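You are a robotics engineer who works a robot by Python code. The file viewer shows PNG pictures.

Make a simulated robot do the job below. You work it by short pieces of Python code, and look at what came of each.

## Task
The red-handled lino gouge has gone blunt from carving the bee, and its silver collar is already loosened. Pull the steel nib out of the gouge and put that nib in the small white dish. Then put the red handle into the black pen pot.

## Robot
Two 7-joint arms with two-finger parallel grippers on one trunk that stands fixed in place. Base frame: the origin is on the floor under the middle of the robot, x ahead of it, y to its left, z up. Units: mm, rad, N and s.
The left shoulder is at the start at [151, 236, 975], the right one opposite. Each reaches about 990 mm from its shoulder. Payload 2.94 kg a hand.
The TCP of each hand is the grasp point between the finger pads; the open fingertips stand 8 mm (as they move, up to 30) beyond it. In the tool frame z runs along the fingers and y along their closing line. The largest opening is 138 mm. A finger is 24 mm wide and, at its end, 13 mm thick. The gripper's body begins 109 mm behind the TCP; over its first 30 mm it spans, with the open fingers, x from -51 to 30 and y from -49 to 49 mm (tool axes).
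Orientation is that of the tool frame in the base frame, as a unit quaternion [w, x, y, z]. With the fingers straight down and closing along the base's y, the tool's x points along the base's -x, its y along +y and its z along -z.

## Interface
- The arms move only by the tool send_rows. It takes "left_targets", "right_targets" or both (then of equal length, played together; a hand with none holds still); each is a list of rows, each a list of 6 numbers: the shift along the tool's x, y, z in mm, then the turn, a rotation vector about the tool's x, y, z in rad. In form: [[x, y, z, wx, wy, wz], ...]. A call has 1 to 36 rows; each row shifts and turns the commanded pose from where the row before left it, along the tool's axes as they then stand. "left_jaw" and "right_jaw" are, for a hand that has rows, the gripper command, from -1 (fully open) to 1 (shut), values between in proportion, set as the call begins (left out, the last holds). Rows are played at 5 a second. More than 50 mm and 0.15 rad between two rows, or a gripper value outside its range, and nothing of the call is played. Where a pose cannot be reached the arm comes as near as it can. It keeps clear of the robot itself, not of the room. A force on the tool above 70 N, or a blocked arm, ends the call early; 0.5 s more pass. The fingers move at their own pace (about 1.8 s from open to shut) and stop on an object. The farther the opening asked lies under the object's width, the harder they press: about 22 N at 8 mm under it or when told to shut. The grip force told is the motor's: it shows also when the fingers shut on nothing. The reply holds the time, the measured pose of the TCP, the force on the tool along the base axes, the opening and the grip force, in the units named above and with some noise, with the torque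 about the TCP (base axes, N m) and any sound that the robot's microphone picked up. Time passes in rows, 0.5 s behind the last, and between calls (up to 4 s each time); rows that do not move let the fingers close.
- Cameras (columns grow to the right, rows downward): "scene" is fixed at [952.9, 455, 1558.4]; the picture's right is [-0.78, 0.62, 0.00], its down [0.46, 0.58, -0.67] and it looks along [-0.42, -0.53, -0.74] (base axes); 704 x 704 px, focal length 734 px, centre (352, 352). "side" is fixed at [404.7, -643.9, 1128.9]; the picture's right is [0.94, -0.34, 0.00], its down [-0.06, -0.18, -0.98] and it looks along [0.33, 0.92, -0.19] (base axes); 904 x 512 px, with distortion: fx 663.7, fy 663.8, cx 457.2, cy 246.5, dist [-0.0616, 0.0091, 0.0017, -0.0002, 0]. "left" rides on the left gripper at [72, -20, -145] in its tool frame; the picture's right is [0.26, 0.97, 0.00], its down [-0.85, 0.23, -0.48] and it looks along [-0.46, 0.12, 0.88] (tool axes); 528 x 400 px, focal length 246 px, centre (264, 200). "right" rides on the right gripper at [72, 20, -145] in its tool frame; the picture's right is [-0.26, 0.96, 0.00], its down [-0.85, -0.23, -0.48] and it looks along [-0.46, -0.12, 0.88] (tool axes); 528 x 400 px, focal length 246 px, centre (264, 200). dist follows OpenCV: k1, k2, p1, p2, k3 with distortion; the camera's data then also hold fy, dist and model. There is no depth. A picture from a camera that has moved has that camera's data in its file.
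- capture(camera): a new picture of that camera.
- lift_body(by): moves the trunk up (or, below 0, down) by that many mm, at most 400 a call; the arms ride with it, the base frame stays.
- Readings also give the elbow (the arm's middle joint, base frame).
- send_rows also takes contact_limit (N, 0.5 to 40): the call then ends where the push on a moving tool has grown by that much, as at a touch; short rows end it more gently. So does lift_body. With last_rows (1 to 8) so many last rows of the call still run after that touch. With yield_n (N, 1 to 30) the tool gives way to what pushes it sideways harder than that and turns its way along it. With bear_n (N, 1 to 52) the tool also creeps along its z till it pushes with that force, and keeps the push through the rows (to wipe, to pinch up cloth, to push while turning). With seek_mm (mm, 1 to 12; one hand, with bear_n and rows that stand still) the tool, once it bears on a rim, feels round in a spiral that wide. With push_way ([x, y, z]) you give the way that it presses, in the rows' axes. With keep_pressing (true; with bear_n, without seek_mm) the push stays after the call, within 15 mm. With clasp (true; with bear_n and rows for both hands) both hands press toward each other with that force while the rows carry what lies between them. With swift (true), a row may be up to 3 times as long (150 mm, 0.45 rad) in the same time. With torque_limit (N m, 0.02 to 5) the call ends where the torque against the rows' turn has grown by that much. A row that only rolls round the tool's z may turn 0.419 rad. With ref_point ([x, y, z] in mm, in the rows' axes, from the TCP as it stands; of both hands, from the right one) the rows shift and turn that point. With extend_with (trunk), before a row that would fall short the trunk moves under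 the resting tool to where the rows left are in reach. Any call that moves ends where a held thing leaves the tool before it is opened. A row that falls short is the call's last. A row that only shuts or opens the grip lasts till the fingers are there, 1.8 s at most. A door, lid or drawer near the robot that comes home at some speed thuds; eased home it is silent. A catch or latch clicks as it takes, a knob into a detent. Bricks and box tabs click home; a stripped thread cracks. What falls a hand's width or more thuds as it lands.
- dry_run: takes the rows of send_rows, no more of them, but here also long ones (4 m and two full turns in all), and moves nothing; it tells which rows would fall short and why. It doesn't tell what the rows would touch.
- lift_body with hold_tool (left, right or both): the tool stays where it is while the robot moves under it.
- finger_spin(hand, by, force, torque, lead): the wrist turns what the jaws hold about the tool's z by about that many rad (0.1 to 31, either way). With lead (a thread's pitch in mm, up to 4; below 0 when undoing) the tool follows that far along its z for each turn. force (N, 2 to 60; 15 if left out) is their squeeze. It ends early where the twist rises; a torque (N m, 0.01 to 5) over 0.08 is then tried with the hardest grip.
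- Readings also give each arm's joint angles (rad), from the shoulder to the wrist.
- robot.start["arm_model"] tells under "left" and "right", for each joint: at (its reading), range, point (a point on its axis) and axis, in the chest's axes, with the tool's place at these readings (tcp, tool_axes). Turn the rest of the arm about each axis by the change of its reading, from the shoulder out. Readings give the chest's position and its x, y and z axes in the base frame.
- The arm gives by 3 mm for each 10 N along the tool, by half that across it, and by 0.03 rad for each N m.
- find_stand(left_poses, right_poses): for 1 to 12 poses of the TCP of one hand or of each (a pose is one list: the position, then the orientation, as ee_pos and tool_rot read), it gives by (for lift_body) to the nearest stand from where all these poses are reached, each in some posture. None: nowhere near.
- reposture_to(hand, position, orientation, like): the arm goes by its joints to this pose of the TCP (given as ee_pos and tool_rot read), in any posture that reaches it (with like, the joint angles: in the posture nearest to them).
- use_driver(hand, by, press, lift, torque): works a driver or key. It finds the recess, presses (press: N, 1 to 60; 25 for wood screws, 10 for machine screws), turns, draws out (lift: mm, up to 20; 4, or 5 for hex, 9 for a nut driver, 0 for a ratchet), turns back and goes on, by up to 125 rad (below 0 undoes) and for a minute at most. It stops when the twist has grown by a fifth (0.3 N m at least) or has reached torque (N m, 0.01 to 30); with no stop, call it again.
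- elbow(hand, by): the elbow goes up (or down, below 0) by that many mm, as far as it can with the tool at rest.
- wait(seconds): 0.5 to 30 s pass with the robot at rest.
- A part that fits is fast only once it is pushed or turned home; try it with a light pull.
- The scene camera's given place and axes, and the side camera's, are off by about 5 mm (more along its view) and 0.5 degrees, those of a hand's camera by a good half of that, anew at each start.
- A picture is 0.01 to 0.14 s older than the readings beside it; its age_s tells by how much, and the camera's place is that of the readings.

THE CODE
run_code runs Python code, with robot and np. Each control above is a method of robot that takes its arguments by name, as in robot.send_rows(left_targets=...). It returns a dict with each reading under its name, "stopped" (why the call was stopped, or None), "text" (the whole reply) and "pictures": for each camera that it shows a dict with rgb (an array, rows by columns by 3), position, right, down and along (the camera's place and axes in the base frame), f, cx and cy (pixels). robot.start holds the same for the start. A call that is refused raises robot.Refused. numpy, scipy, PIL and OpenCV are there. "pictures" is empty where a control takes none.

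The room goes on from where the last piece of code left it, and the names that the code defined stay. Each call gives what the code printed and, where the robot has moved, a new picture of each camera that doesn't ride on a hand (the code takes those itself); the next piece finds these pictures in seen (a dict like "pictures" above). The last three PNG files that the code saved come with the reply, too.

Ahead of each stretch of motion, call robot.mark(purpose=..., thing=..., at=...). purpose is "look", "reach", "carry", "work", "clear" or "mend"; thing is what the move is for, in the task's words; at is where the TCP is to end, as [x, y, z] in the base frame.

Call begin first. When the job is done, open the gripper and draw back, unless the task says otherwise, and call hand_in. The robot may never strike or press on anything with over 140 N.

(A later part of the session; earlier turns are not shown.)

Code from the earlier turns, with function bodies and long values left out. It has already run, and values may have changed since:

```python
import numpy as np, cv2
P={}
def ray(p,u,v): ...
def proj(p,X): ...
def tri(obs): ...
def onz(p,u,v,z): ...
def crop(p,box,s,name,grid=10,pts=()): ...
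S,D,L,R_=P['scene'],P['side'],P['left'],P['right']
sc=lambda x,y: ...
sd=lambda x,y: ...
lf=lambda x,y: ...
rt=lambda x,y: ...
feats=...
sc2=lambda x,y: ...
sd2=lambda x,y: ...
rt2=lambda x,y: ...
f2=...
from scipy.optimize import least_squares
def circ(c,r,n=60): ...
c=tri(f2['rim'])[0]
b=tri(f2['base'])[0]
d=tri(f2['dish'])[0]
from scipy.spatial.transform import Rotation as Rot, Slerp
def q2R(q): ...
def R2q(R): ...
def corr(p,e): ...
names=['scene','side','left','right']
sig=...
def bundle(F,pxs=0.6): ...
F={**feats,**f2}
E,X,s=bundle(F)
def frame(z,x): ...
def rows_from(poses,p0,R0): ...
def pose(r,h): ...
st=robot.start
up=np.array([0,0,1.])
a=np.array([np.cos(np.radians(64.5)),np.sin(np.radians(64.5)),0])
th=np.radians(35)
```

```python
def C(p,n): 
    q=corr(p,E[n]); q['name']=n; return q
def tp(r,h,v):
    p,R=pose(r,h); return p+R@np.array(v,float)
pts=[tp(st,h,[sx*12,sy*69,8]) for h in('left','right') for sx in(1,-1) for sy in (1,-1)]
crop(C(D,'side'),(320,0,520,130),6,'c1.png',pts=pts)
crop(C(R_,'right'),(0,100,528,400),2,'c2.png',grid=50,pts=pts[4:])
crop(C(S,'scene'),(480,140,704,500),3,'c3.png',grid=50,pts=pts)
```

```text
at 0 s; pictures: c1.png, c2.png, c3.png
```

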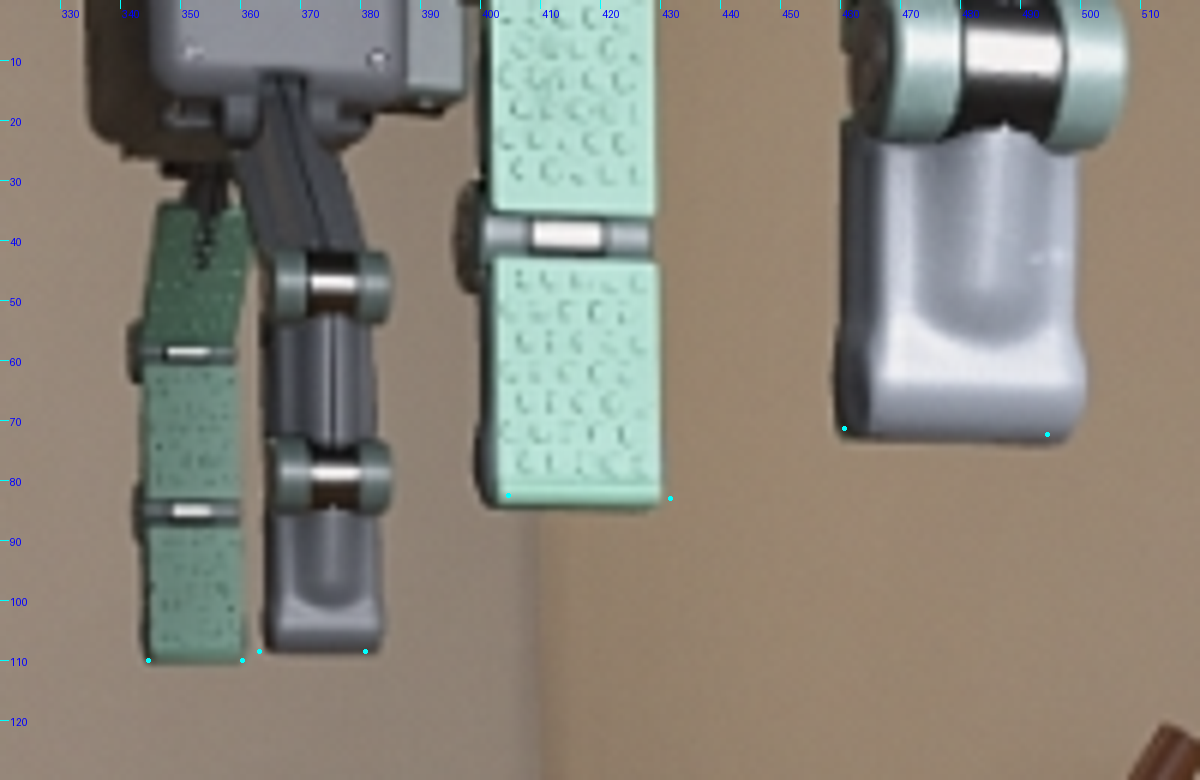

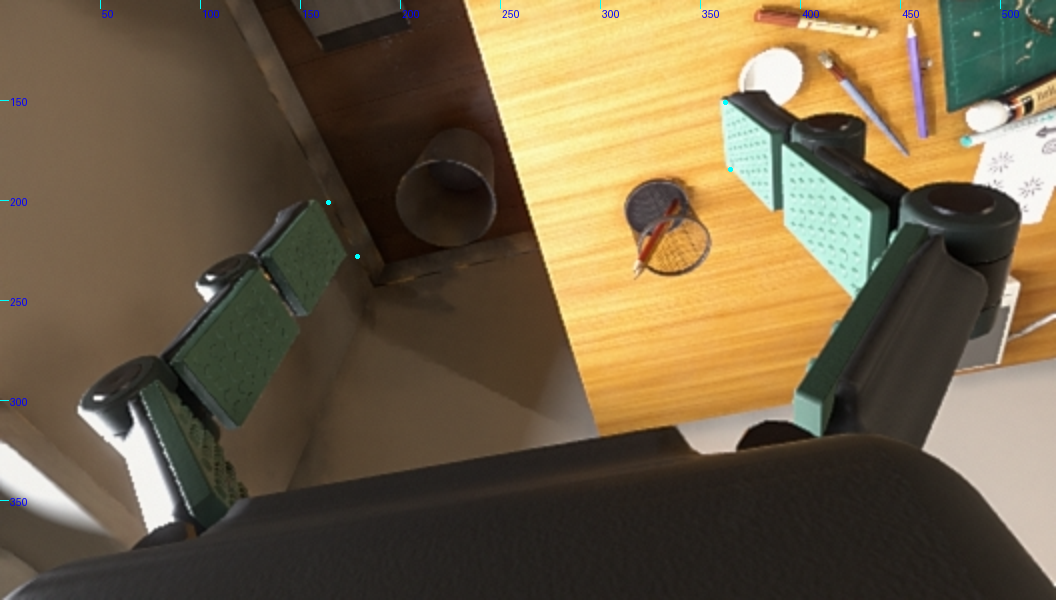

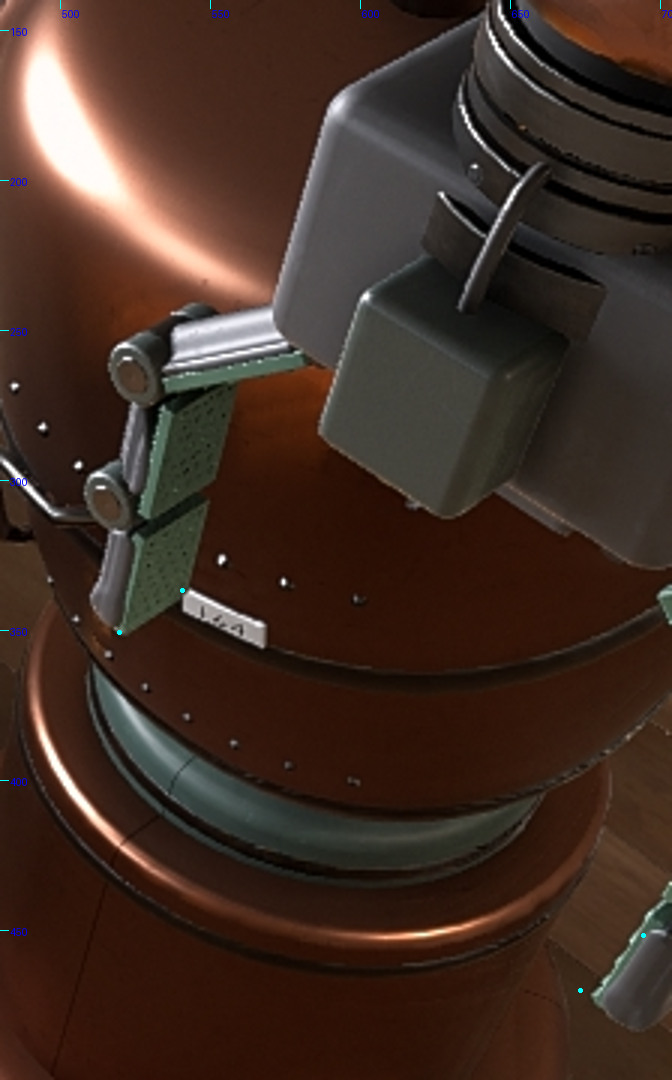

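```python
def jaw(w): return float(1-2*w/138.)
def dense(way,blend=40):
    # polyline of poses with rounded corners
    n=len(way); ps=np.array([w[0] for w in way],float); sl=Slerp(np.arange(n),Rot.from_matrix([w[1] for w in way]))
    t=np.linspace(0,n-1,200*(n-1)+1)
    p=np.array([np.interp(t,np.arange(n),ps[:,k]) for k in range(3)]).T
    for i in range(1,n-1):
        l0=np.linalg.norm(ps[i]-ps[i-1]); l1=np.linalg.norm(ps[i+1]-ps[i])
        if min(l0,l1)<1e-3: continue
        f0=min(.5,blend/l0); f1=min(.5,blend/l1)
        A=ps[i]+(ps[i-1]-ps[i])*f0; B=ps[i]+(ps[i+1]-ps[i])*f1
        m=(t>=i-f0)&(t<=i+f1); u=np.interp(t[m],[i-f0,i,i+f1],[0,.5,1])[:,None]
        p[m]=(1-u)**2*A+2*u*(1-u)*ps[i]+u**2*B
    return t,p,sl
def plan(way,dmax=40,amax=0.125,n=None,blend=40,ramp=3):
    t,p,sl=dense(way,blend); Rs=sl(t)
    dd=np.linalg.norm(np.diff(p,axis=0),axis=1)/dmax; da=(Rs[:-1].inv()*Rs[1:]).magnitude()/amax
    s=np.r_[0,np.cumsum(np.maximum(dd,da)+1e-9)]
    def prof(n):
        k=np.arange(n); return np.minimum(1,np.minimum((k+1)/(ramp+.5),(n-k)/(ramp+1)))
    if n is None:
        n=1
        while prof(n).sum()<s[-1]: n+=1
    w=np.cumsum(prof(n)); w=w/w[-1]*s[-1]
    tt=np.clip(np.interp(w,s,t),0,t[-1])
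    return [(np.array([np.interp(x,t,p[:,k]) for k in range(3)]),sl(x).as_matrix()) for x in tt]
last=robot.start
def show(r):
    print('t',r['clock'],'stopped',r['stopped'])
    for h in('left','right'):
        print(h,r[h+'_ee_pos'],r[h+'_tool_rot'],'F',r[h+'_wrist_force'],'T',r[h+'_ft_torque'],'w',r[h+'_width'],'g',r[h+'_gripper_force'],'\n   q',r[h+'_joint angles'],'el',r[h+'_elbow'])
    for l in r['text'].split('\n'):
        if not l.startswith(('left_','right_','clock','chest axes')): print(l)
def go(left=None,right=None,dry=False,hold=0,pk={},**kw):
    global last
    W={h:[pose(last,h)]+w for h,w in(('left',left),('right',right)) if w is not None}
    n=max(len(plan(w,**pk)) for w in W.values())
    args={h+'_targets':rows_from(plan(w,**{**pk,'n':n}),*w[0])+[[0.]*6]*hold for h,w in W.items()}
    if dry:
        print(n,robot.dry_run(**args)['text']); return
    r=robot.send_rows(**args,**kw); last=r; print('rows',n); show(r)
    for h,w in W.items():
        p,R=pose(r,h); print(h,'err',(p-w[-1][0]).round(1),Rot.from_matrix(w[-1][1].T@R).as_rotvec().round(3))
    return r
def cap(c):
    p=robot.capture(camera=c)['pictures'][c]; p['name']=c; return p
th=np.radians(32)
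Rg=frame(-up*np.cos(th)+a*np.sin(th),a)
G=np.array([634.5,231.5,762.])
pre=G-85*Rg[:,2]
go(right=[(pre,Rg)],dry=True)
robot.mark(purpose='reach',thing='red handle of the lino gouge',at=[float(v) for v in (G-20*Rg[:,2])])
r=go(right=[(pre,Rg)],right_jaw=jaw(58))
print(r['pictures'].keys())
P1={c:cap(c) for c in names}; r1=r
w=r['right_width']/2
pts=[tp(r,'right',[sx*12,sy*w,z]) for sx in(1,-1) for sy in (1,-1) for z in (20,30)]
crop(P1['right'],(140,40,400,280),4,'c1.png',grid=20,pts=pts+[X['bulb'],X['nibtip']])
crop(C(P1['side'],'side'),(330,240,500,410),6,'c2.png',pts=pts)
crop(C(P1['scene'],'scene'),(340,400,560,704),4,'c3.png',grid=20,pts=pts)
```

```text
20 every row is in reach
rows 20
t 4.7 stopped None
left [601.2, 306.5, 1151.9] [0.0, 0.001, 1.0, 0.0] F [-0.1, 0.6, 0.8] T [0.01, -0.01, 0.03] w 138.2 g 0.1 
   q [2.901, 1.216, -2.168, 1.063, -0.88, 2.011, -2.843] el [322.6, 437.3, 1245.0]
right [614.7, 191.1, 833.3] [-0.148, 0.812, 0.514, 0.233] F [1.1, -0.3, -0.6] T [-0.03, -0.03, 0.0] w 58.4 g 0.1 
   q [2.646, 0.578, -2.201, 1.662, -0.552, 0.429, -0.19] el [438.4, -218.4, 1216.8]
right joints allow a turn about the tool's z of: [4.363, -3.142]
trunk travel left (down, up): [-115.0, 619.0]
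chest position: [115.0, 0.5, 943.1]
right err [-0.4  0.3 -0.8] [ 0.002  0.001 -0.002]
dict_keys([])
at 5 s; pictures: scene, side, c1.png, c2.png, c3.png
```

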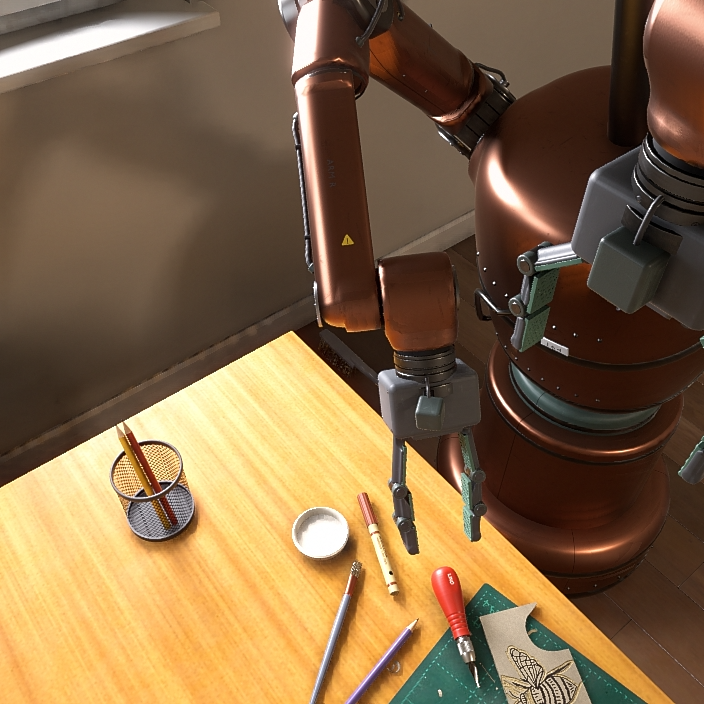

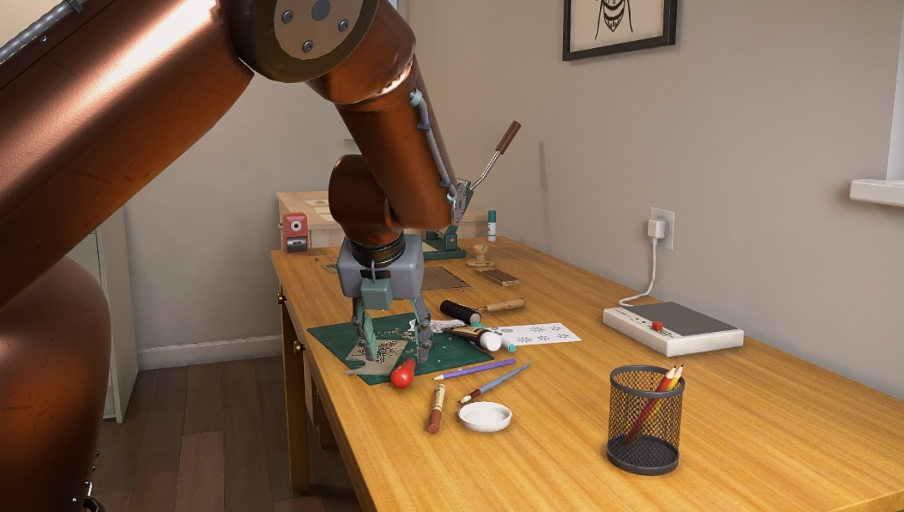

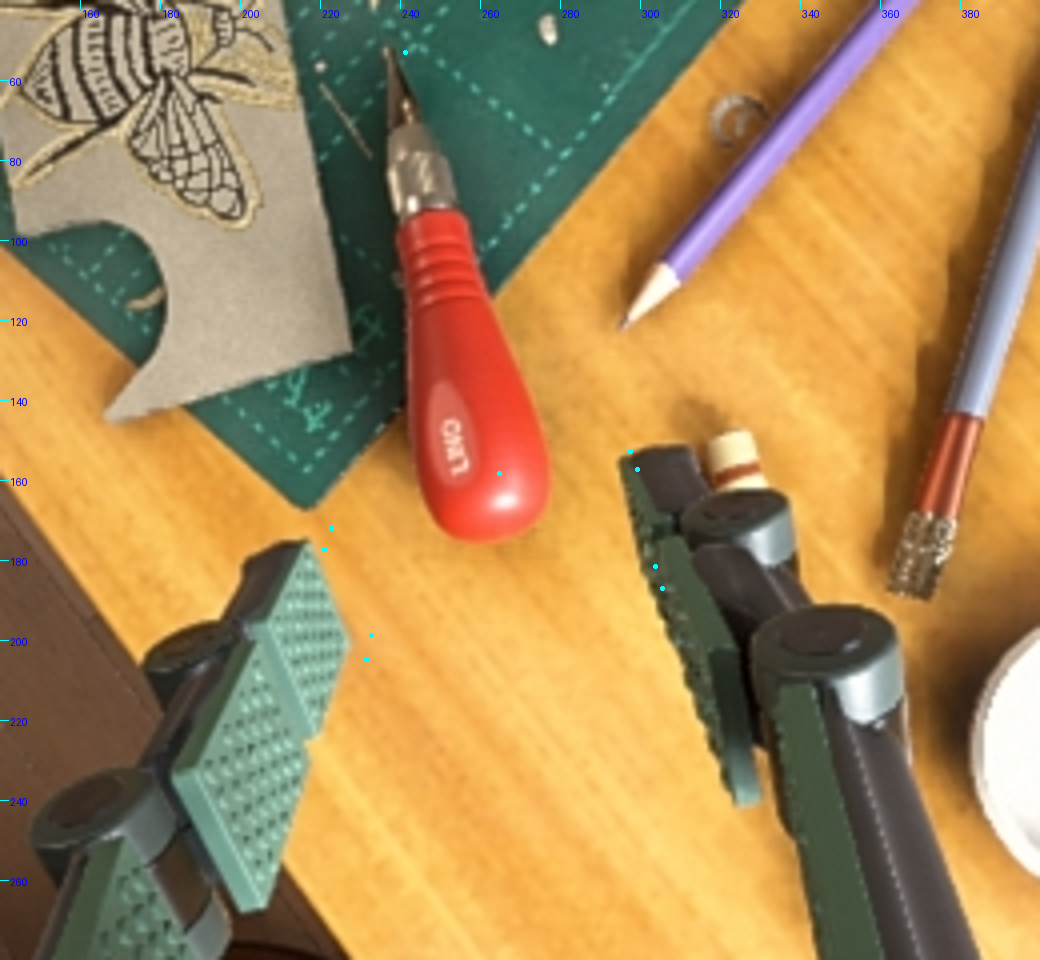

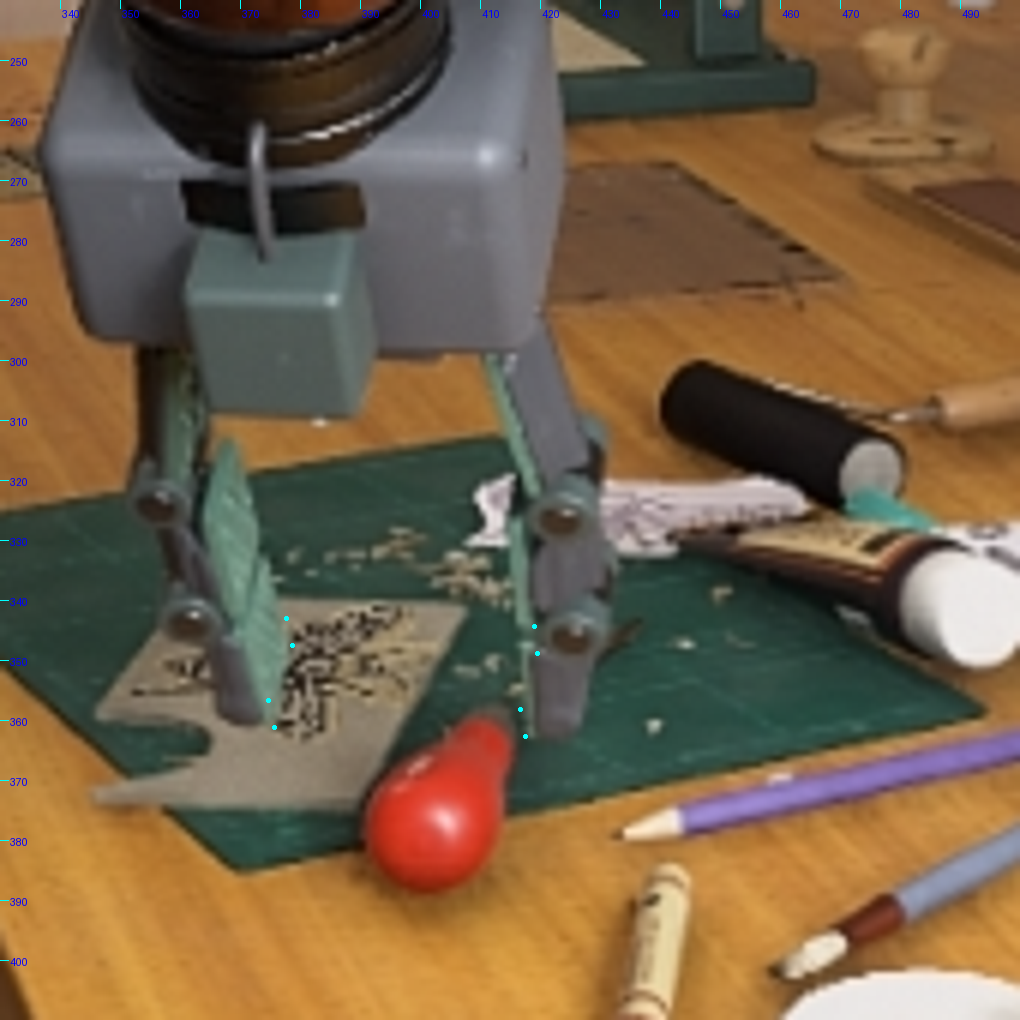

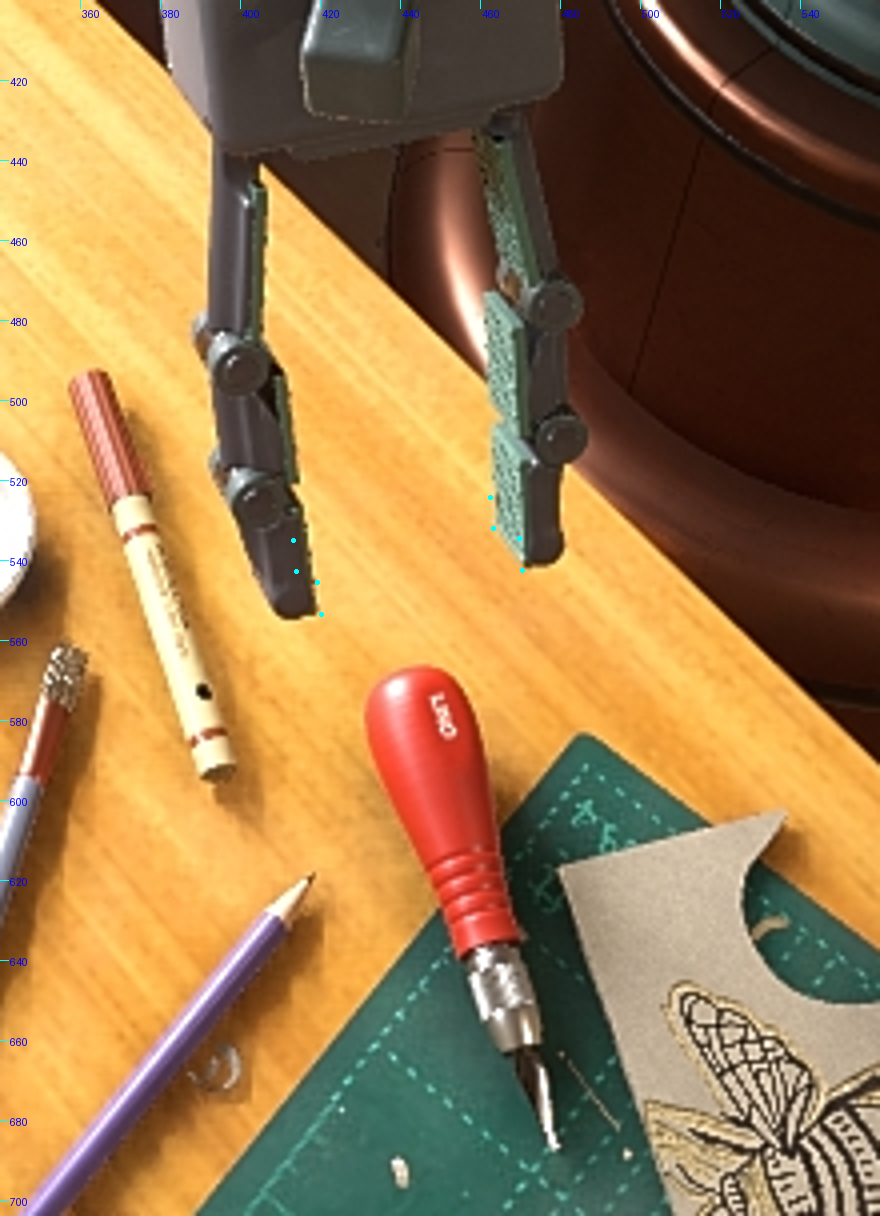

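```python
R1=P1['right']
r1p=lambda x,y:(R1,140+x/4,40+y/4)
F={k:list(v) for k,v in {**feats,**f2}.items()}
F['chip'].append(r1p(547,30)); F['penciltip'].append(r1p(619,333)); F['linocorner'].append(r1p(353,349))
F['matcorner'].append(r1p(308,513)); F['nibtip'].append(r1p(386,47))
F['linotip']=[sc(820,374),lf(982,50),r1p(103,419)]
F['dot1']=[sc(581,889),r1p(321,66)]
F['dot2']=[sc(153,824),r1p(605,87)]
F['ring']=[(P1['scene'],340+215/4,400+1068/4),r1p(739,121)]
for k in ('collar_end','handle_end','bulb'): F.pop(k)
# fingertip corners: (picture,u,v, reading, hand, sx, sy, group)
TIP=[(*r1p(306,541),r1,'right',1,-1,0),(*r1p(351,644),r1,'right',-1,-1,0),(*r1p(618,457),r1,'right',1,1,0),
(P1['side'],330+270/6,240+723/6,r1,'right',-1,-1,0),(P1['side'],330+527/6,240+739/6,r1,'right',-1,1,0),
(P1['scene'],340+319/4,400+613/4,r1,'right',1,1,0),(P1['scene'],340+522/4,400+566/4,r1,'right',1,-1,0),
(R_,313/2,100+199/2,st,'right',1,-1,1),(R_,346/2,100+254/2,st,'right',-1,-1,1),(R_,722/2,100+97/2,st,'right',1,1,1),(R_,725/2,100+164/2,st,'right',-1,1,1),
(D,320+499/6,507/6,st,'right',1,1,1),(D,320+661/6,509/6,st,'right',-1,1,1),
(D,320+146/6,664/6,st,'left',1,1,1),(D,320+244/6,664/6,st,'left',-1,1,1),
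(L,324/2,288/2,st,'left',1,-1,1),(L,321/2,352/2,st,'left',-1,-1,1),(L,739/2,393/2,st,'left',1,1,1),(L,708/2,447/2,st,'left',-1,1,1),
(S,480+122/3,140+634/3,st,'left',-1,-1,1),(S,480+185/3,140+592/3,st,'left',1,-1,1)]
GR=[[29.2,29],[69,8]]
def bundle2(F,TIP,GR,pxs=0.6):
    keys=list(F); X0=np.array([tri(F[k])[0] for k in keys]); ng=len(GR)*2
    def res(x):
        E={n:x[6*i:6*i+6]*sig[n] for i,n in enumerate(names)}
        cache={}
        def cc(p):
            if id(p) not in cache: cache[id(p)]=corr(p,E[p['name']])
            return cache[id(p)]
        g=x[24:24+ng].reshape(-1,2); X=x[24+ng:].reshape(-1,3); r=list(x[:24])+list(((g-GR)/[1.5,2]).ravel())
        for p,u,v,rd,h,sx,sy,gi in TIP: r+=list((proj(cc(p),tp(rd,h,[sx*12,sy*g[gi,0],g[gi,1]]))-[u,v])/0.8)
        for k,Xk in zip(keys,X):
            for p,u,v in F[k]: r+=list((proj(cc(p),Xk)-[u,v])/pxs)
        return np.array(r)
    s=least_squares(res,np.r_[np.zeros(24),np.ravel(GR),X0.ravel()],loss='soft_l1',f_scale=2)
    return {n:s.x[6*i:6*i+6]*sig[n] for i,n in enumerate(names)},dict(zip(keys,s.x[24+ng:].reshape(-1,3))),s.x[24:24+ng],s
E,X,g,s=bundle2(F,TIP,GR)
print(E,g)
for k in X: print(k,X[k].round(1))
print(s.fun[24:].round(1))
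def T(obs): return tri([(C(p,p['name']),u,v) for p,u,v in obs])
print('bulb',T(feats['bulb']))
print('handle end',T([(S,445+242/14,620+243/14),r1p(433,222),lf(828,370)]))
print('collar end',T([(S,445+352/14,620+585/14),r1p(410,128),lf(900,418)]))
crop(R1,(215,40,295,185),8,'c1.png')
```

```text
{'scene': array([-0.787,  1.264,  7.887,  0.008,  0.006, -0.002]), 'side': array([ 1.625, -1.564,  2.239,  0.   , -0.002,  0.001]), 'left': array([-1.921, -2.099,  2.551, -0.001, -0.001, -0.003]), 'right': array([ 3.914,  0.755,  0.418,  0.   ,  0.   , -0.002])} [29.483 25.004 70.96   9.453]
chip [714.6 308.2 753.6]
penciltip [679.6 235.5 755.4]
linocorner [625.9 276.6 755.3]
matcorner [590.6 251.5 752.6]
nibtip [680.6 330.1 758.3]
redtip [ 833.6 -113.   883.1]
yeltip [ 841.9 -113.5  883.1]
redbot [832.8 -33.5 755.9]
yelbot [842.5 -34.3 755.3]
rim [838.6 -60.3 846.7]
base [838.3 -60.3 759.2]
tablecorner [ 529.5 -218.9  750.9]
dish [703.1  86.1 762.8]
linotip [563.4 305.1 756.3]
dot1 [665.3 341.4 754.4]
dot2 [716.  287.  753.6]
ring [735.  258.1 752.9]
[ 0.2 -2.   1.3  0.7 -0.2 -1.9 -1.1 -0.1 -1.1 -0.3  0.2  0.4 -0.1 -0.9  0.2 -0.5  1.   0.3  2.1  1.  -0.2  0.3  0.1  0.9  1.7  0.5  0.1 -0.3  0.5
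 -0.1  0.2  0.5 -0.6  0.5  0.8 -1.4 -0.7  1.2 -0.7 -0.5  0.1  0.2 -0.5  0.3 -0.1  0.3  0.4  0.1  0.3 -0.3  0.1 -0.1  0.4 -0.   0.4  0.4 -0.4  0.
 -0.4 -0.2  0.1 -2.  -0.7  0.3 -0.1 -0.8 -0.3 -0.1  0.1  0.1 -1.  -0.1 -0.6 -0.5 -0.2  0.3 -0.8 -0.3 -0.1  0.  -0.5 -0.2  0.2 -0.3  1.1  0.8  0.6
 -0.5  1.   0.4  0.   0.   0.  -0.  -0.2 -0.  -0.2  0.1  0.6  0.   0.9 -0.2  0.  -0.7  0.3  0.   0.3 -0.  -0.3 -0.1 -0.5  0.3  0.1  0.7 -0.3 -0.1
 -0.2  0.1  0.2 -0.  -0.1 -0.   0.  -0.1 -0.1 -0.4 -0.5  0.3  0.2  1.1  0.4  0.1 -0.6  0.4  0.   0.1 -0.1  0.  -0.1  0.  -0.2 -0.  -0.1 -0.  -0.
 -0.  -0.  -0. ]
bulb (array([631.6, 225.5, 768.8]), [array([-0.3,  0.4]), array([-0.2, -0.3]), array([-0.2,  0.2]), array([-0.1, -0.4])])
handle end (array([660.3, 283.6, 765. ]), [array([0.2, 0.4]), array([-0.3, -0.2]), array([-0.3, -0.1])])
collar end (array([670.5, 307.7, 762. ]), [array([1.1, 1. ]), array([-0.7,  0.3]), array([-0.8,  0.2])])
at 5 s; pictures: c1.png
```

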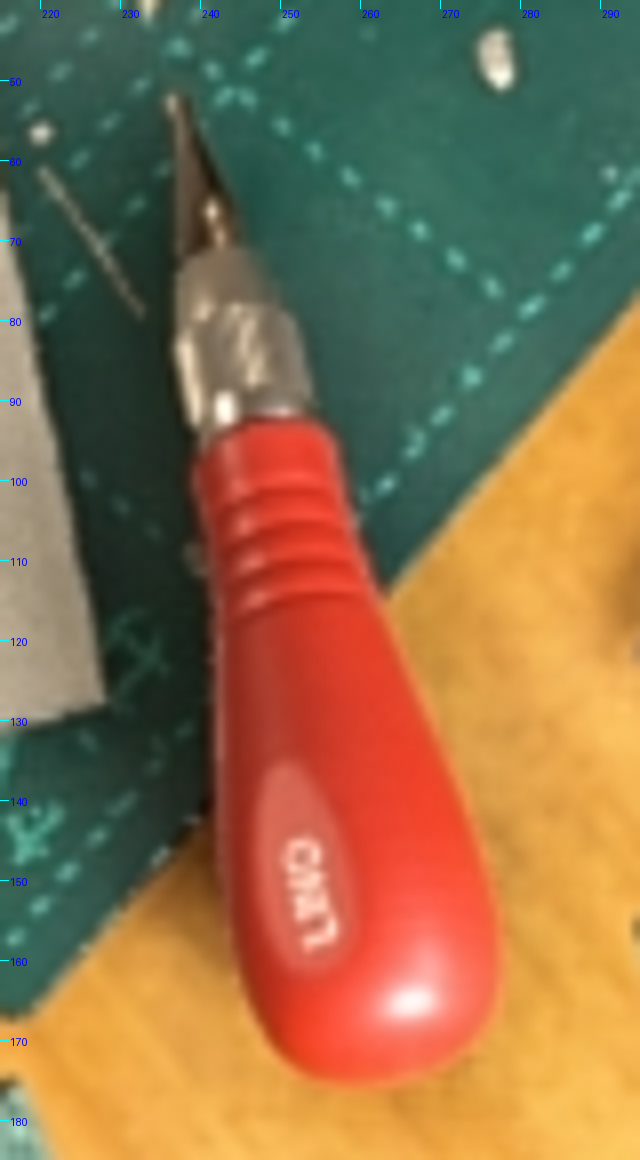

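```python
a=np.array([np.cos(np.radians(64.7)),np.sin(np.radians(64.7)),0])
Rg=frame(-up*np.cos(th)+a*np.sin(th),a)
G=np.array([634.0,230.6,768.3])
pg=G-20*Rg[:,2]; print(pg)
robot.mark(purpose='reach',thing='red handle of the lino gouge',at=[float(v) for v in pg])
r=go(right=[(pg,Rg)],pk=dict(dmax=16))
if r['stopped'] is None and np.linalg.norm(r['right_wrist_force'])<5:
    r=robot.send_rows(right_targets=[[0]*6],right_jaw=1); last=r; show(r)
P2={c:cap(c) for c in names}; r2=r
crop(P2['right'],(160,20,380,260),4,'c1.png',grid=20)
crop(P2['side'],(350,290,470,410),7,'c2.png')
crop(P2['scene'],(380,480,540,704),4,'c3.png',grid=20)
```

```text
[629.471 221.018 785.261]
rows 7
t 7.2 stopped None
left [600.9, 306.6, 1152.1] [0.0, 0.001, 1.0, 0.0] F [0.4, 0.0, 0.3] T [0.03, -0.02, 0.03] w 138.2 g 0.0 
   q [2.897, 1.218, -2.168, 1.065, -0.88, 2.009, -2.843] el [321.7, 433.1, 1245.1]
right [628.6, 221.8, 786.7] [-0.148, 0.812, 0.515, 0.233] F [0.0, -0.2, -0.3] T [-0.03, -0.03, -0.03] w 58.4 g 0.1 
   q [2.573, 0.454, -2.229, 1.571, -0.508, 0.363, -0.225] el [456.6, -179.3, 1188.9]
right joints allow a turn about the tool's z of: [4.712, -3.142]
trunk travel left (down, up): [-115.0, 619.0]
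chest position: [114.4, -0.2, 945.1]
right err [-0.9  0.8  1.4] [ 0.001  0.001 -0.001]
t 8.1 stopped None
left [601.3, 306.5, 1151.8] [0.0, 0.001, 1.0, 0.0] F [0.2, 0.2, 0.3] T [0.0, -0.03, -0.01] w 138.2 g 0.1 
   q [2.897, 1.218, -2.168, 1.065, -0.88, 2.009, -2.843] el [321.7, 433.1, 1245.1]
right [628.8, 221.4, 787.0] [-0.147, 0.812, 0.515, 0.231] F [-0.3, 0.1, -0.4] T [0.0, 0.0, 0.01] w 30.1 g 21.7 
   q [2.573, 0.456, -2.227, 1.569, -0.508, 0.368, -0.223] el [456.6, -179.3, 1188.9]
right joints allow a turn about the tool's z of: [4.712, -3.142]
trunk travel left (down, up): [-115.0, 619.0]
chest position: [114.7, -0.3, 944.9]
at 8 s; pictures: scene, side, c1.png, c2.png, c3.png
```

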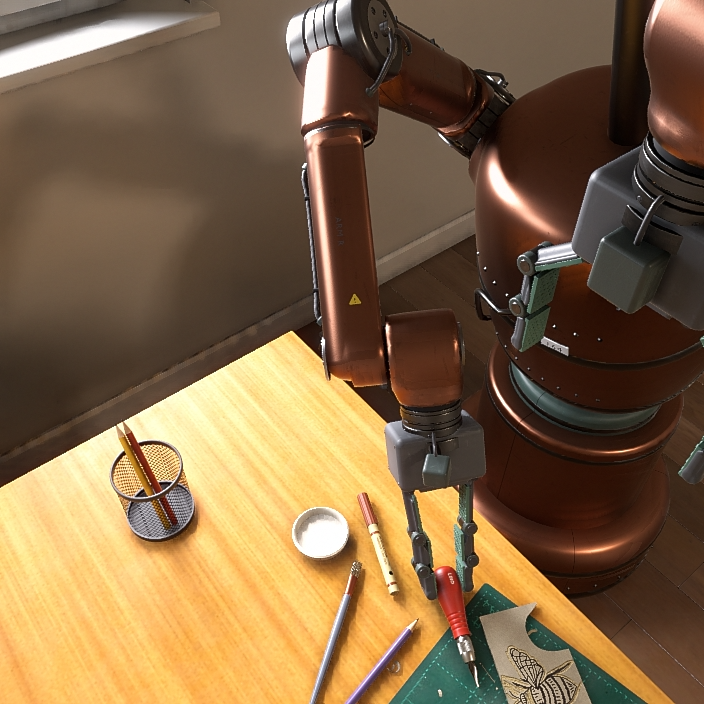

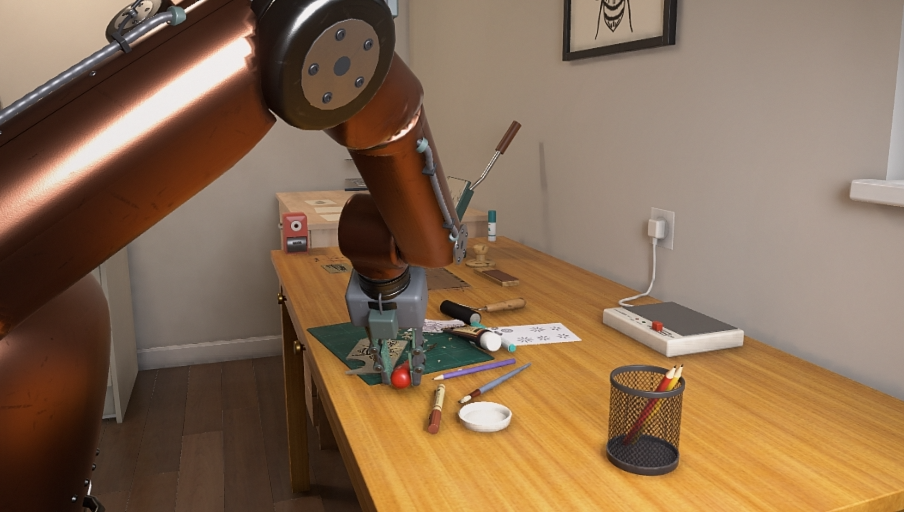

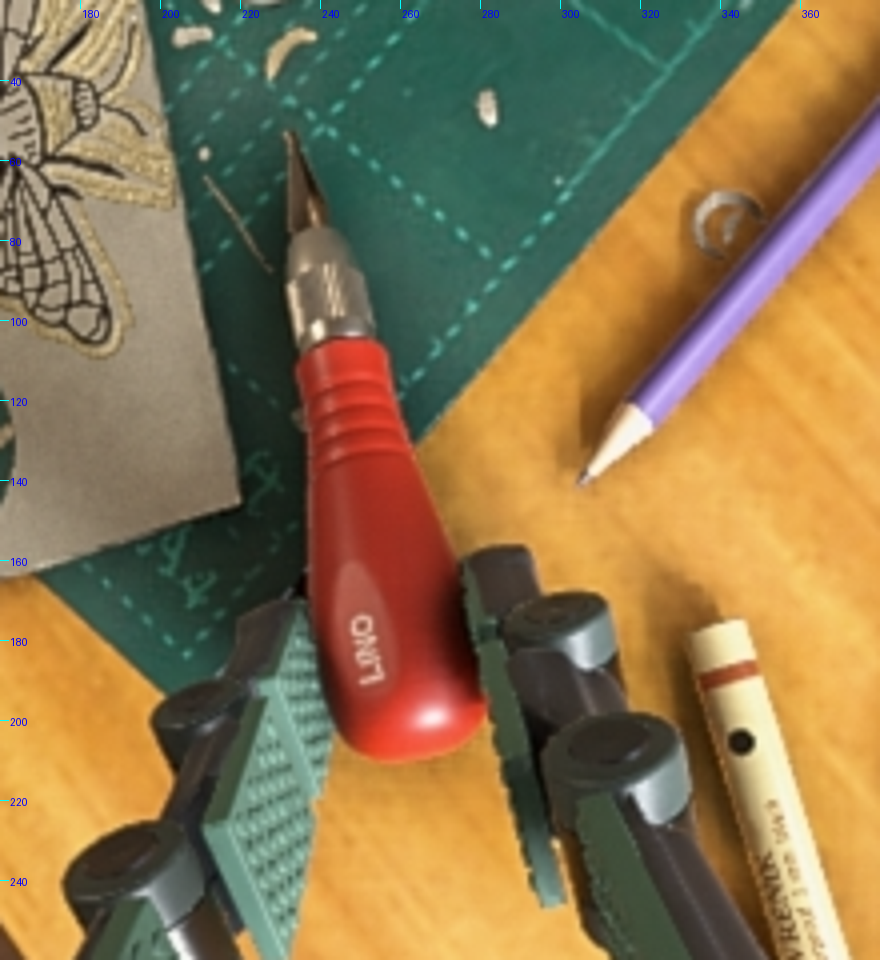

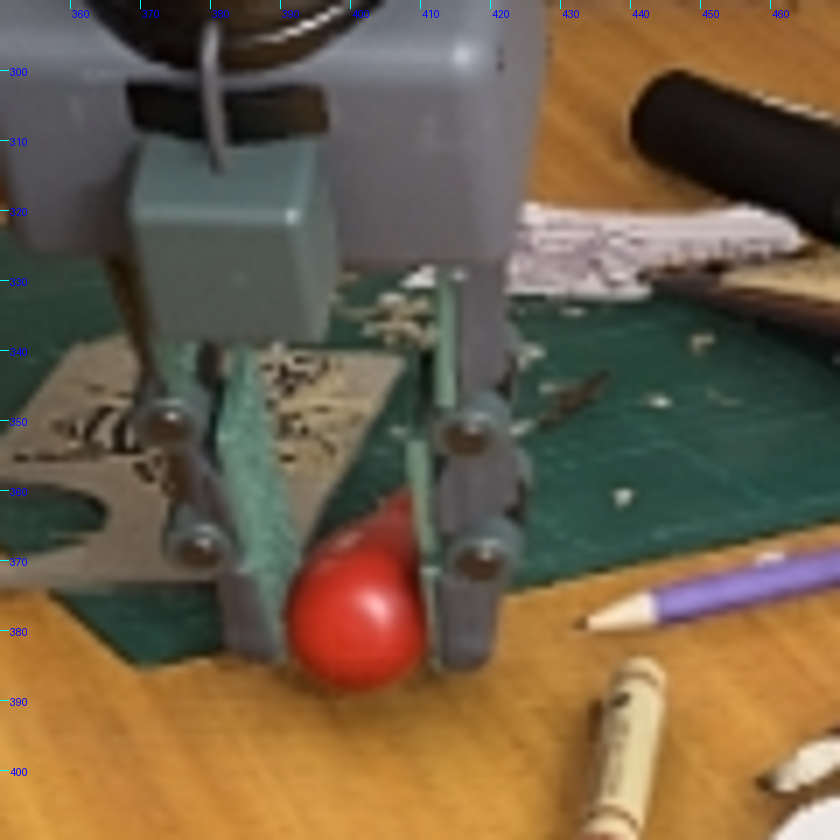

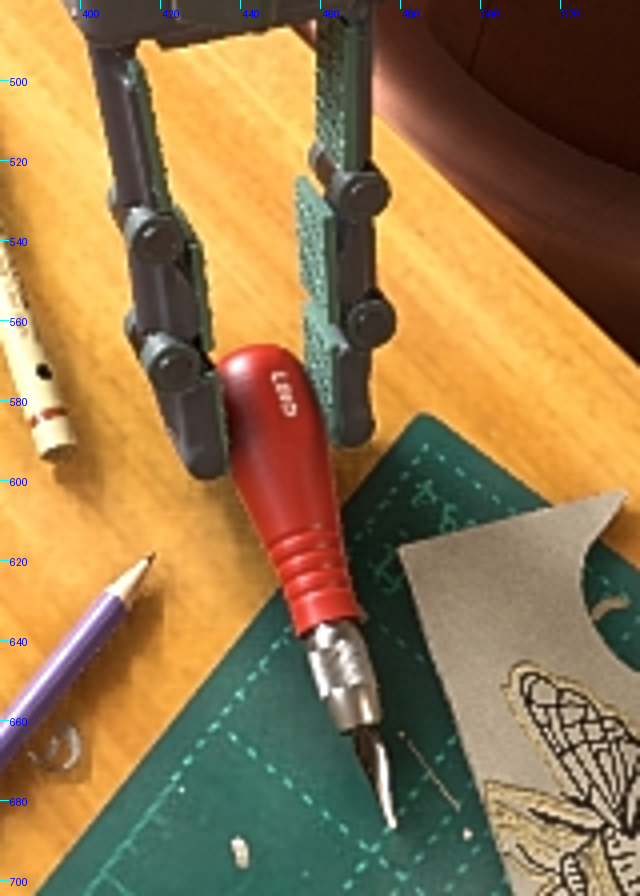

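```python
def capavg(c,n=6):
    ps=[cap(c) for _ in range(n)]; p=dict(ps[0])
    p['rgb']=np.mean([q['rgb'].astype(float) for q in ps],0).round().astype(np.uint8)
    for k in('position','right','down','along'): p[k]=np.mean([q[k] for q in ps],0)
    return p
def gam(p,g=0.7):
    q=dict(p); q['rgb']=((p['rgb']/255.)**g*255).astype(np.uint8); return q
R2=capavg('right'); S2=capavg('scene'); L2=capavg('left')
rr=robot.capture(camera='right'); print(rr.keys(), rr['text'][:600])
crop(gam(R2),(215,45,265,110),16,'c1.png',grid=5)
crop(gam(S2),(455,645,495,695),20,'c2.png',grid=5)
crop(gam(R2),(190,0,330,50),7,'c3.png')
```

```text
dict_keys(['stopped', 'text', 'taken', 'pictures']) taken
at 8 s; pictures: c1.png, c2.png, c3.png
```

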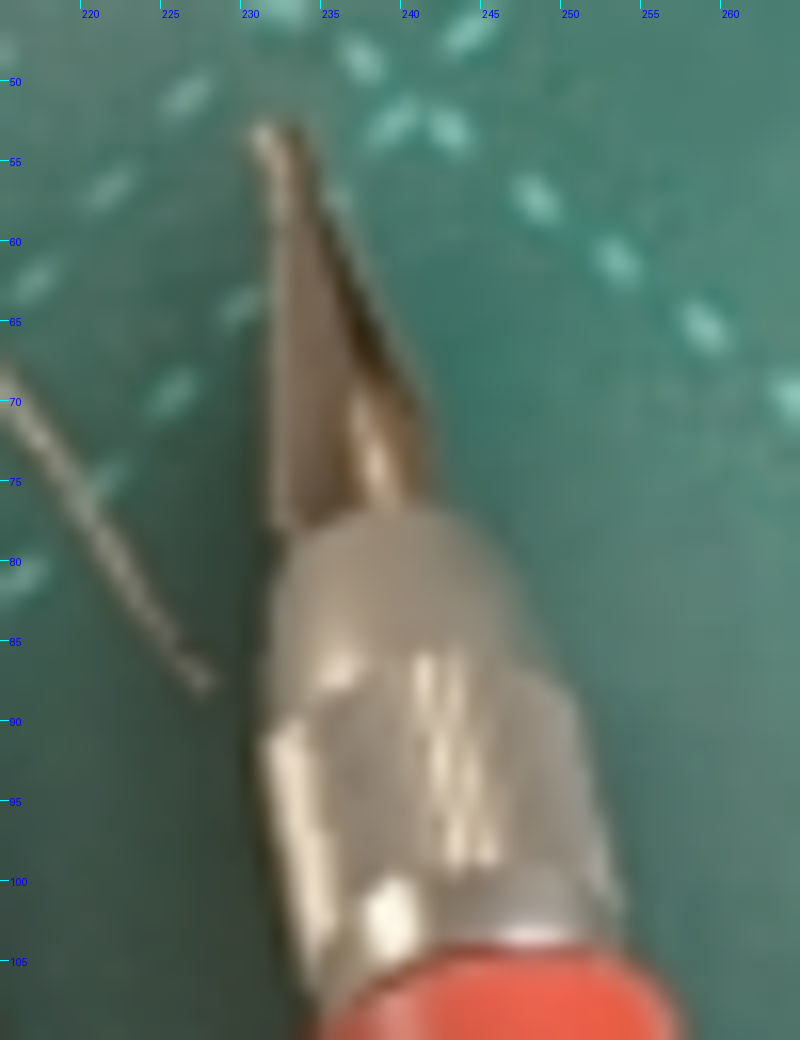

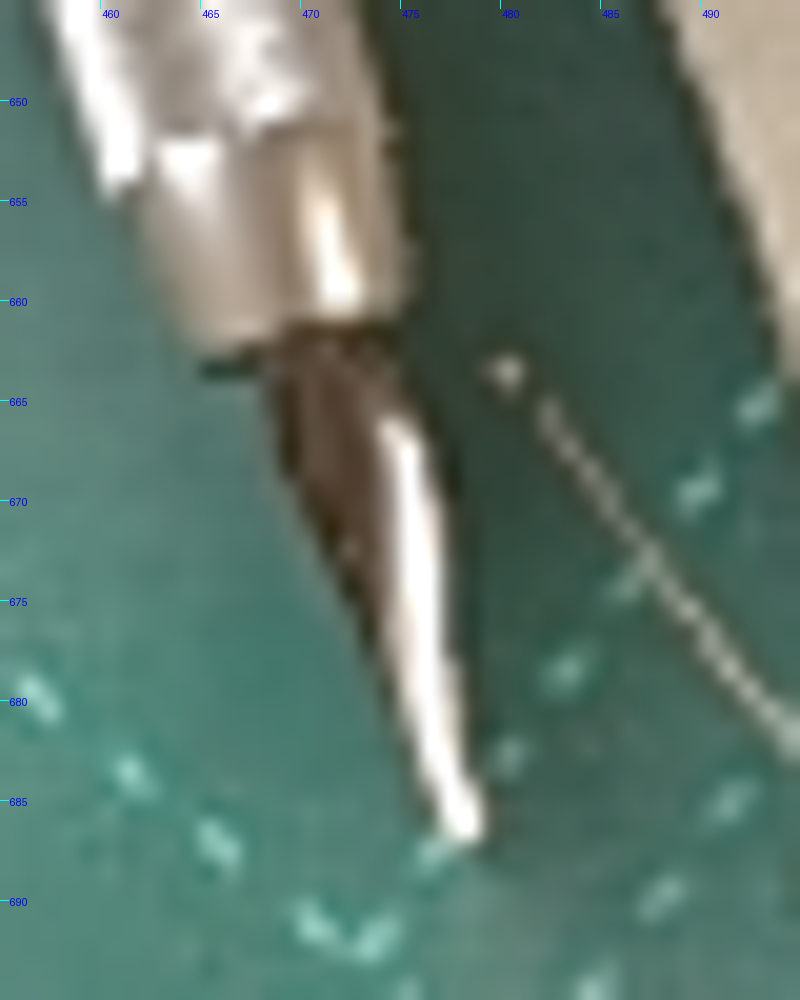

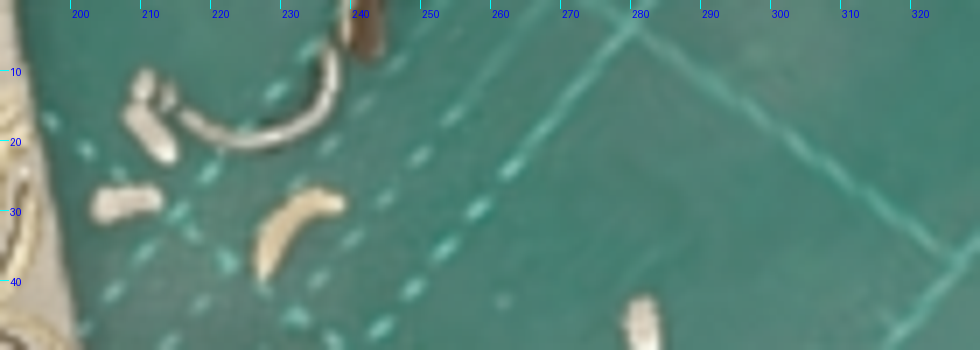

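```python
r2p=lambda x,y:(R2,160+x/4,20+y/4)
F['chip'].append(r2p(487,108)); F['penciltip'].append(r2p(578,488)); F['linocorner'].append(r2p(241,503))
F['dot1'].append(r2p(204,153)); F['dot2'].append(r2p(558,181)); F['ring'].append(r2p(728,223))
F['nibtip2']=[(R2,215+275/16,45+123/16),(S2,455+470/20,645+842/20)]
TIP+=[(*r2p(459,557),r2,'right',1,1,2),(*r2p(304,598),r2,'right',1,-1,2),
(P2['side'],350+284/7,290+664/7,r2,'right',-1,-1,2),(P2['side'],350+426/7,290+672/7,r2,'right',-1,1,2),
(P2['scene'],380+231/4,480+474/4,r2,'right',1,1,2),(P2['scene'],380+332/4,480+448/4,r2,'right',1,-1,2)]
GR=[[29.2,27],[70,8],[15.3,29]]
E,X,g,s=bundle2(F,TIP,GR)
print(E,g)
for k in X: print(k,X[k].round(1))
lab=T([r2p(366,650),(S2,380+284/4,480+394/4),(P2['side'],350+347/7,290+540/7)]); print('label',lab)
bul=T([r2p(405,680),(S2,380+268/4,480+400/4),(P2['side'],350+356/7,290+620/7)]); print('bulb',bul)
ce=T([(R2,215+392/16,45+555/16),(S2,455+305/20,645+365/20)]); print('collar end',ce)
nt=X['nibtip2']
ax=ce[0]-bul[0]; print(np.linalg.norm(ax)); ax/=np.linalg.norm(ax); print(ax,(nt-bul[0])/np.linalg.norm(nt-bul[0]),np.linalg.norm(nt-ce[0]))
v=lab[0]-bul[0]; v-=ax*(v@ax); lft=np.cross(up,a); print(v,np.degrees(np.arctan2(v@lft,v[2])))
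pR,RR=pose(r2,'right')
for n,x in(('bulb',bul[0]),('ce',ce[0]),('tip',nt)): print(n,RR.T@(x-pR))
```

```text
{'scene': array([-1.732,  1.074,  6.762,  0.008,  0.007, -0.002]), 'side': array([ 1.361, -1.462,  2.381,  0.   , -0.002,  0.001]), 'left': array([-2.061, -2.111,  2.464, -0.001, -0.   , -0.002]), 'right': array([ 3.529,  0.971,  0.259,  0.001,  0.001, -0.001])} [29.56  25.021 70.941  9.324 14.872 27.041]
chip [714.9 308.7 753.8]
penciltip [679.9 235.9 755.5]
linocorner [626.2 277.2 755.4]
matcorner [590.5 252.  752.5]
nibtip [680.7 330.5 758.1]
redtip [ 833.7 -113.   883.3]
yeltip [ 841.9 -113.5  883.2]
redbot [833.  -33.4 756. ]
yelbot [842.7 -34.2 755.5]
rim [838.7 -60.2 846.8]
base [838.4 -60.2 759.3]
tablecorner [ 529.1 -218.8  750.9]
dish [703.3  86.4 763. ]
linotip [563.3 305.6 756. ]
dot1 [665.6 341.9 754.3]
dot2 [716.2 287.4 753.5]
ring [735.3 258.5 752.9]
nibtip2 [681.2 330.  758.8]
label (array([630.3, 232. , 782.2]), [array([-0.2, -0.4]), array([-0.1, -0.2]), array([-0. ,  0.1])])
bulb (array([630.3, 226.2, 767.5]), [array([-1.4,  0.5]), array([-1.1,  0.4]), array([-0.1, -0.2])])
collar end (array([671.5, 307.5, 760.3]), [array([-0.4, -0. ]), array([-0.2,  0. ])])
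91.42740289431832
[ 0.451  0.889 -0.079] [ 0.439  0.895 -0.075] 24.520177423095223
[-1.802  2.243 15.015] 9.780302354778968
bulb [-6.038 -0.673 19.2  ]
ce [67.608  1.967 73.312]
tip [87.586  1.144 87.506]
at 8 s; pictures: none, as the robot has not moved
```

```python
b_t=np.array([-6.0,0,19.2]); ce_t=np.array([67.6,1.8,73.3]); tip_t=np.array([87.6,1.3,87.5])
ax_t=(ce_t-b_t)/np.linalg.norm(ce_t-b_t)
n_w=up*np.cos(np.radians(12))+lft*np.sin(np.radians(12))
Gt=frame(ax_t,RR.T@n_w)          # gouge frame in right tool: z axis, x open side
Gw=frame(a,up)
Rh=Gw@Gt.T
B=np.array([645,160,850.])
ph=B-Rh@b_t
N=ph+Rh@ce_t+14*a
Rl=frame(-up,-a)
pl=N+up*(21+45)
print(ph,N,pl)
rw=[(pR+[0,0,45],RR),(ph,Rh)]
go(right=rw,left=[(pl,Rl)],dry=True)
robot.mark(purpose='reach',thing='steel nib of the lifted gouge',at=[float(v) for v in N+up*21])
r=go(right=rw,left=[(pl,Rl)],left_jaw=jaw(30),pk=dict(dmax=32,amax=0.11))
r3=r
P3={c:capavg(c,4) for c in names}
pts=[tp(r,'right',v) for v in(b_t,ce_t,tip_t)]
w=r['left_width']/2
pts+=[tp(r,'left',[sx*12,sy*w,27]) for sx in(1,-1) for sy in (1,-1)]
crop(C(P3['right'],'right'),(150,0,370,240),4,'c1.png',grid=20,pts=pts)
crop(C(P3['left'],'left'),(190,70,350,230),6,'c2.png',pts=pts)
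crop(C(P3['scene'],'scene'),(340,420,540,660),4,'c3.png',grid=20,pts=pts)
```

```text
[645.895 152.348 868.582] [690.027 255.256 850.   ] [690.027 255.256 916.   ]
12 every row is in reach
rows 14
t 12.3 stopped None
left [689.8, 255.3, 918.3] [-0.001, -0.536, 0.844, -0.002] F [-0.4, 0.6, 0.4] T [-0.05, 0.0, -0.01] w 30.3 g 0.0 
   q [2.527, 1.199, -2.121, 1.349, -0.932, 1.513, -1.562] el [393.5, 440.6, 1176.3]
right [646.5, 151.7, 866.5] [-0.248, 0.812, 0.485, 0.209] F [0.1, 0.6, -0.5] T [-0.04, 0.01, -0.02] w 30.1 g 22.1 
   q [2.457, 0.782, -2.056, 1.611, -0.438, 0.567, -0.401] el [465.3, -304.4, 1169.5]
left joints allow a turn about the tool's z of: [1.396, -4.712]
right joints allow a turn about the tool's z of: [4.363, -2.967]
trunk travel left (down, up): [-115.0, 619.0]
chest position: [114.3, -0.2, 943.9]
left err [-0.2  0.   2.3] [ 0.002  0.004 -0.002]
right err [ 0.6 -0.6 -2.1] [-0.01  -0.003  0.   ]
at 12 s; pictures: scene, side, c1.png, c2.png, c3.png
```

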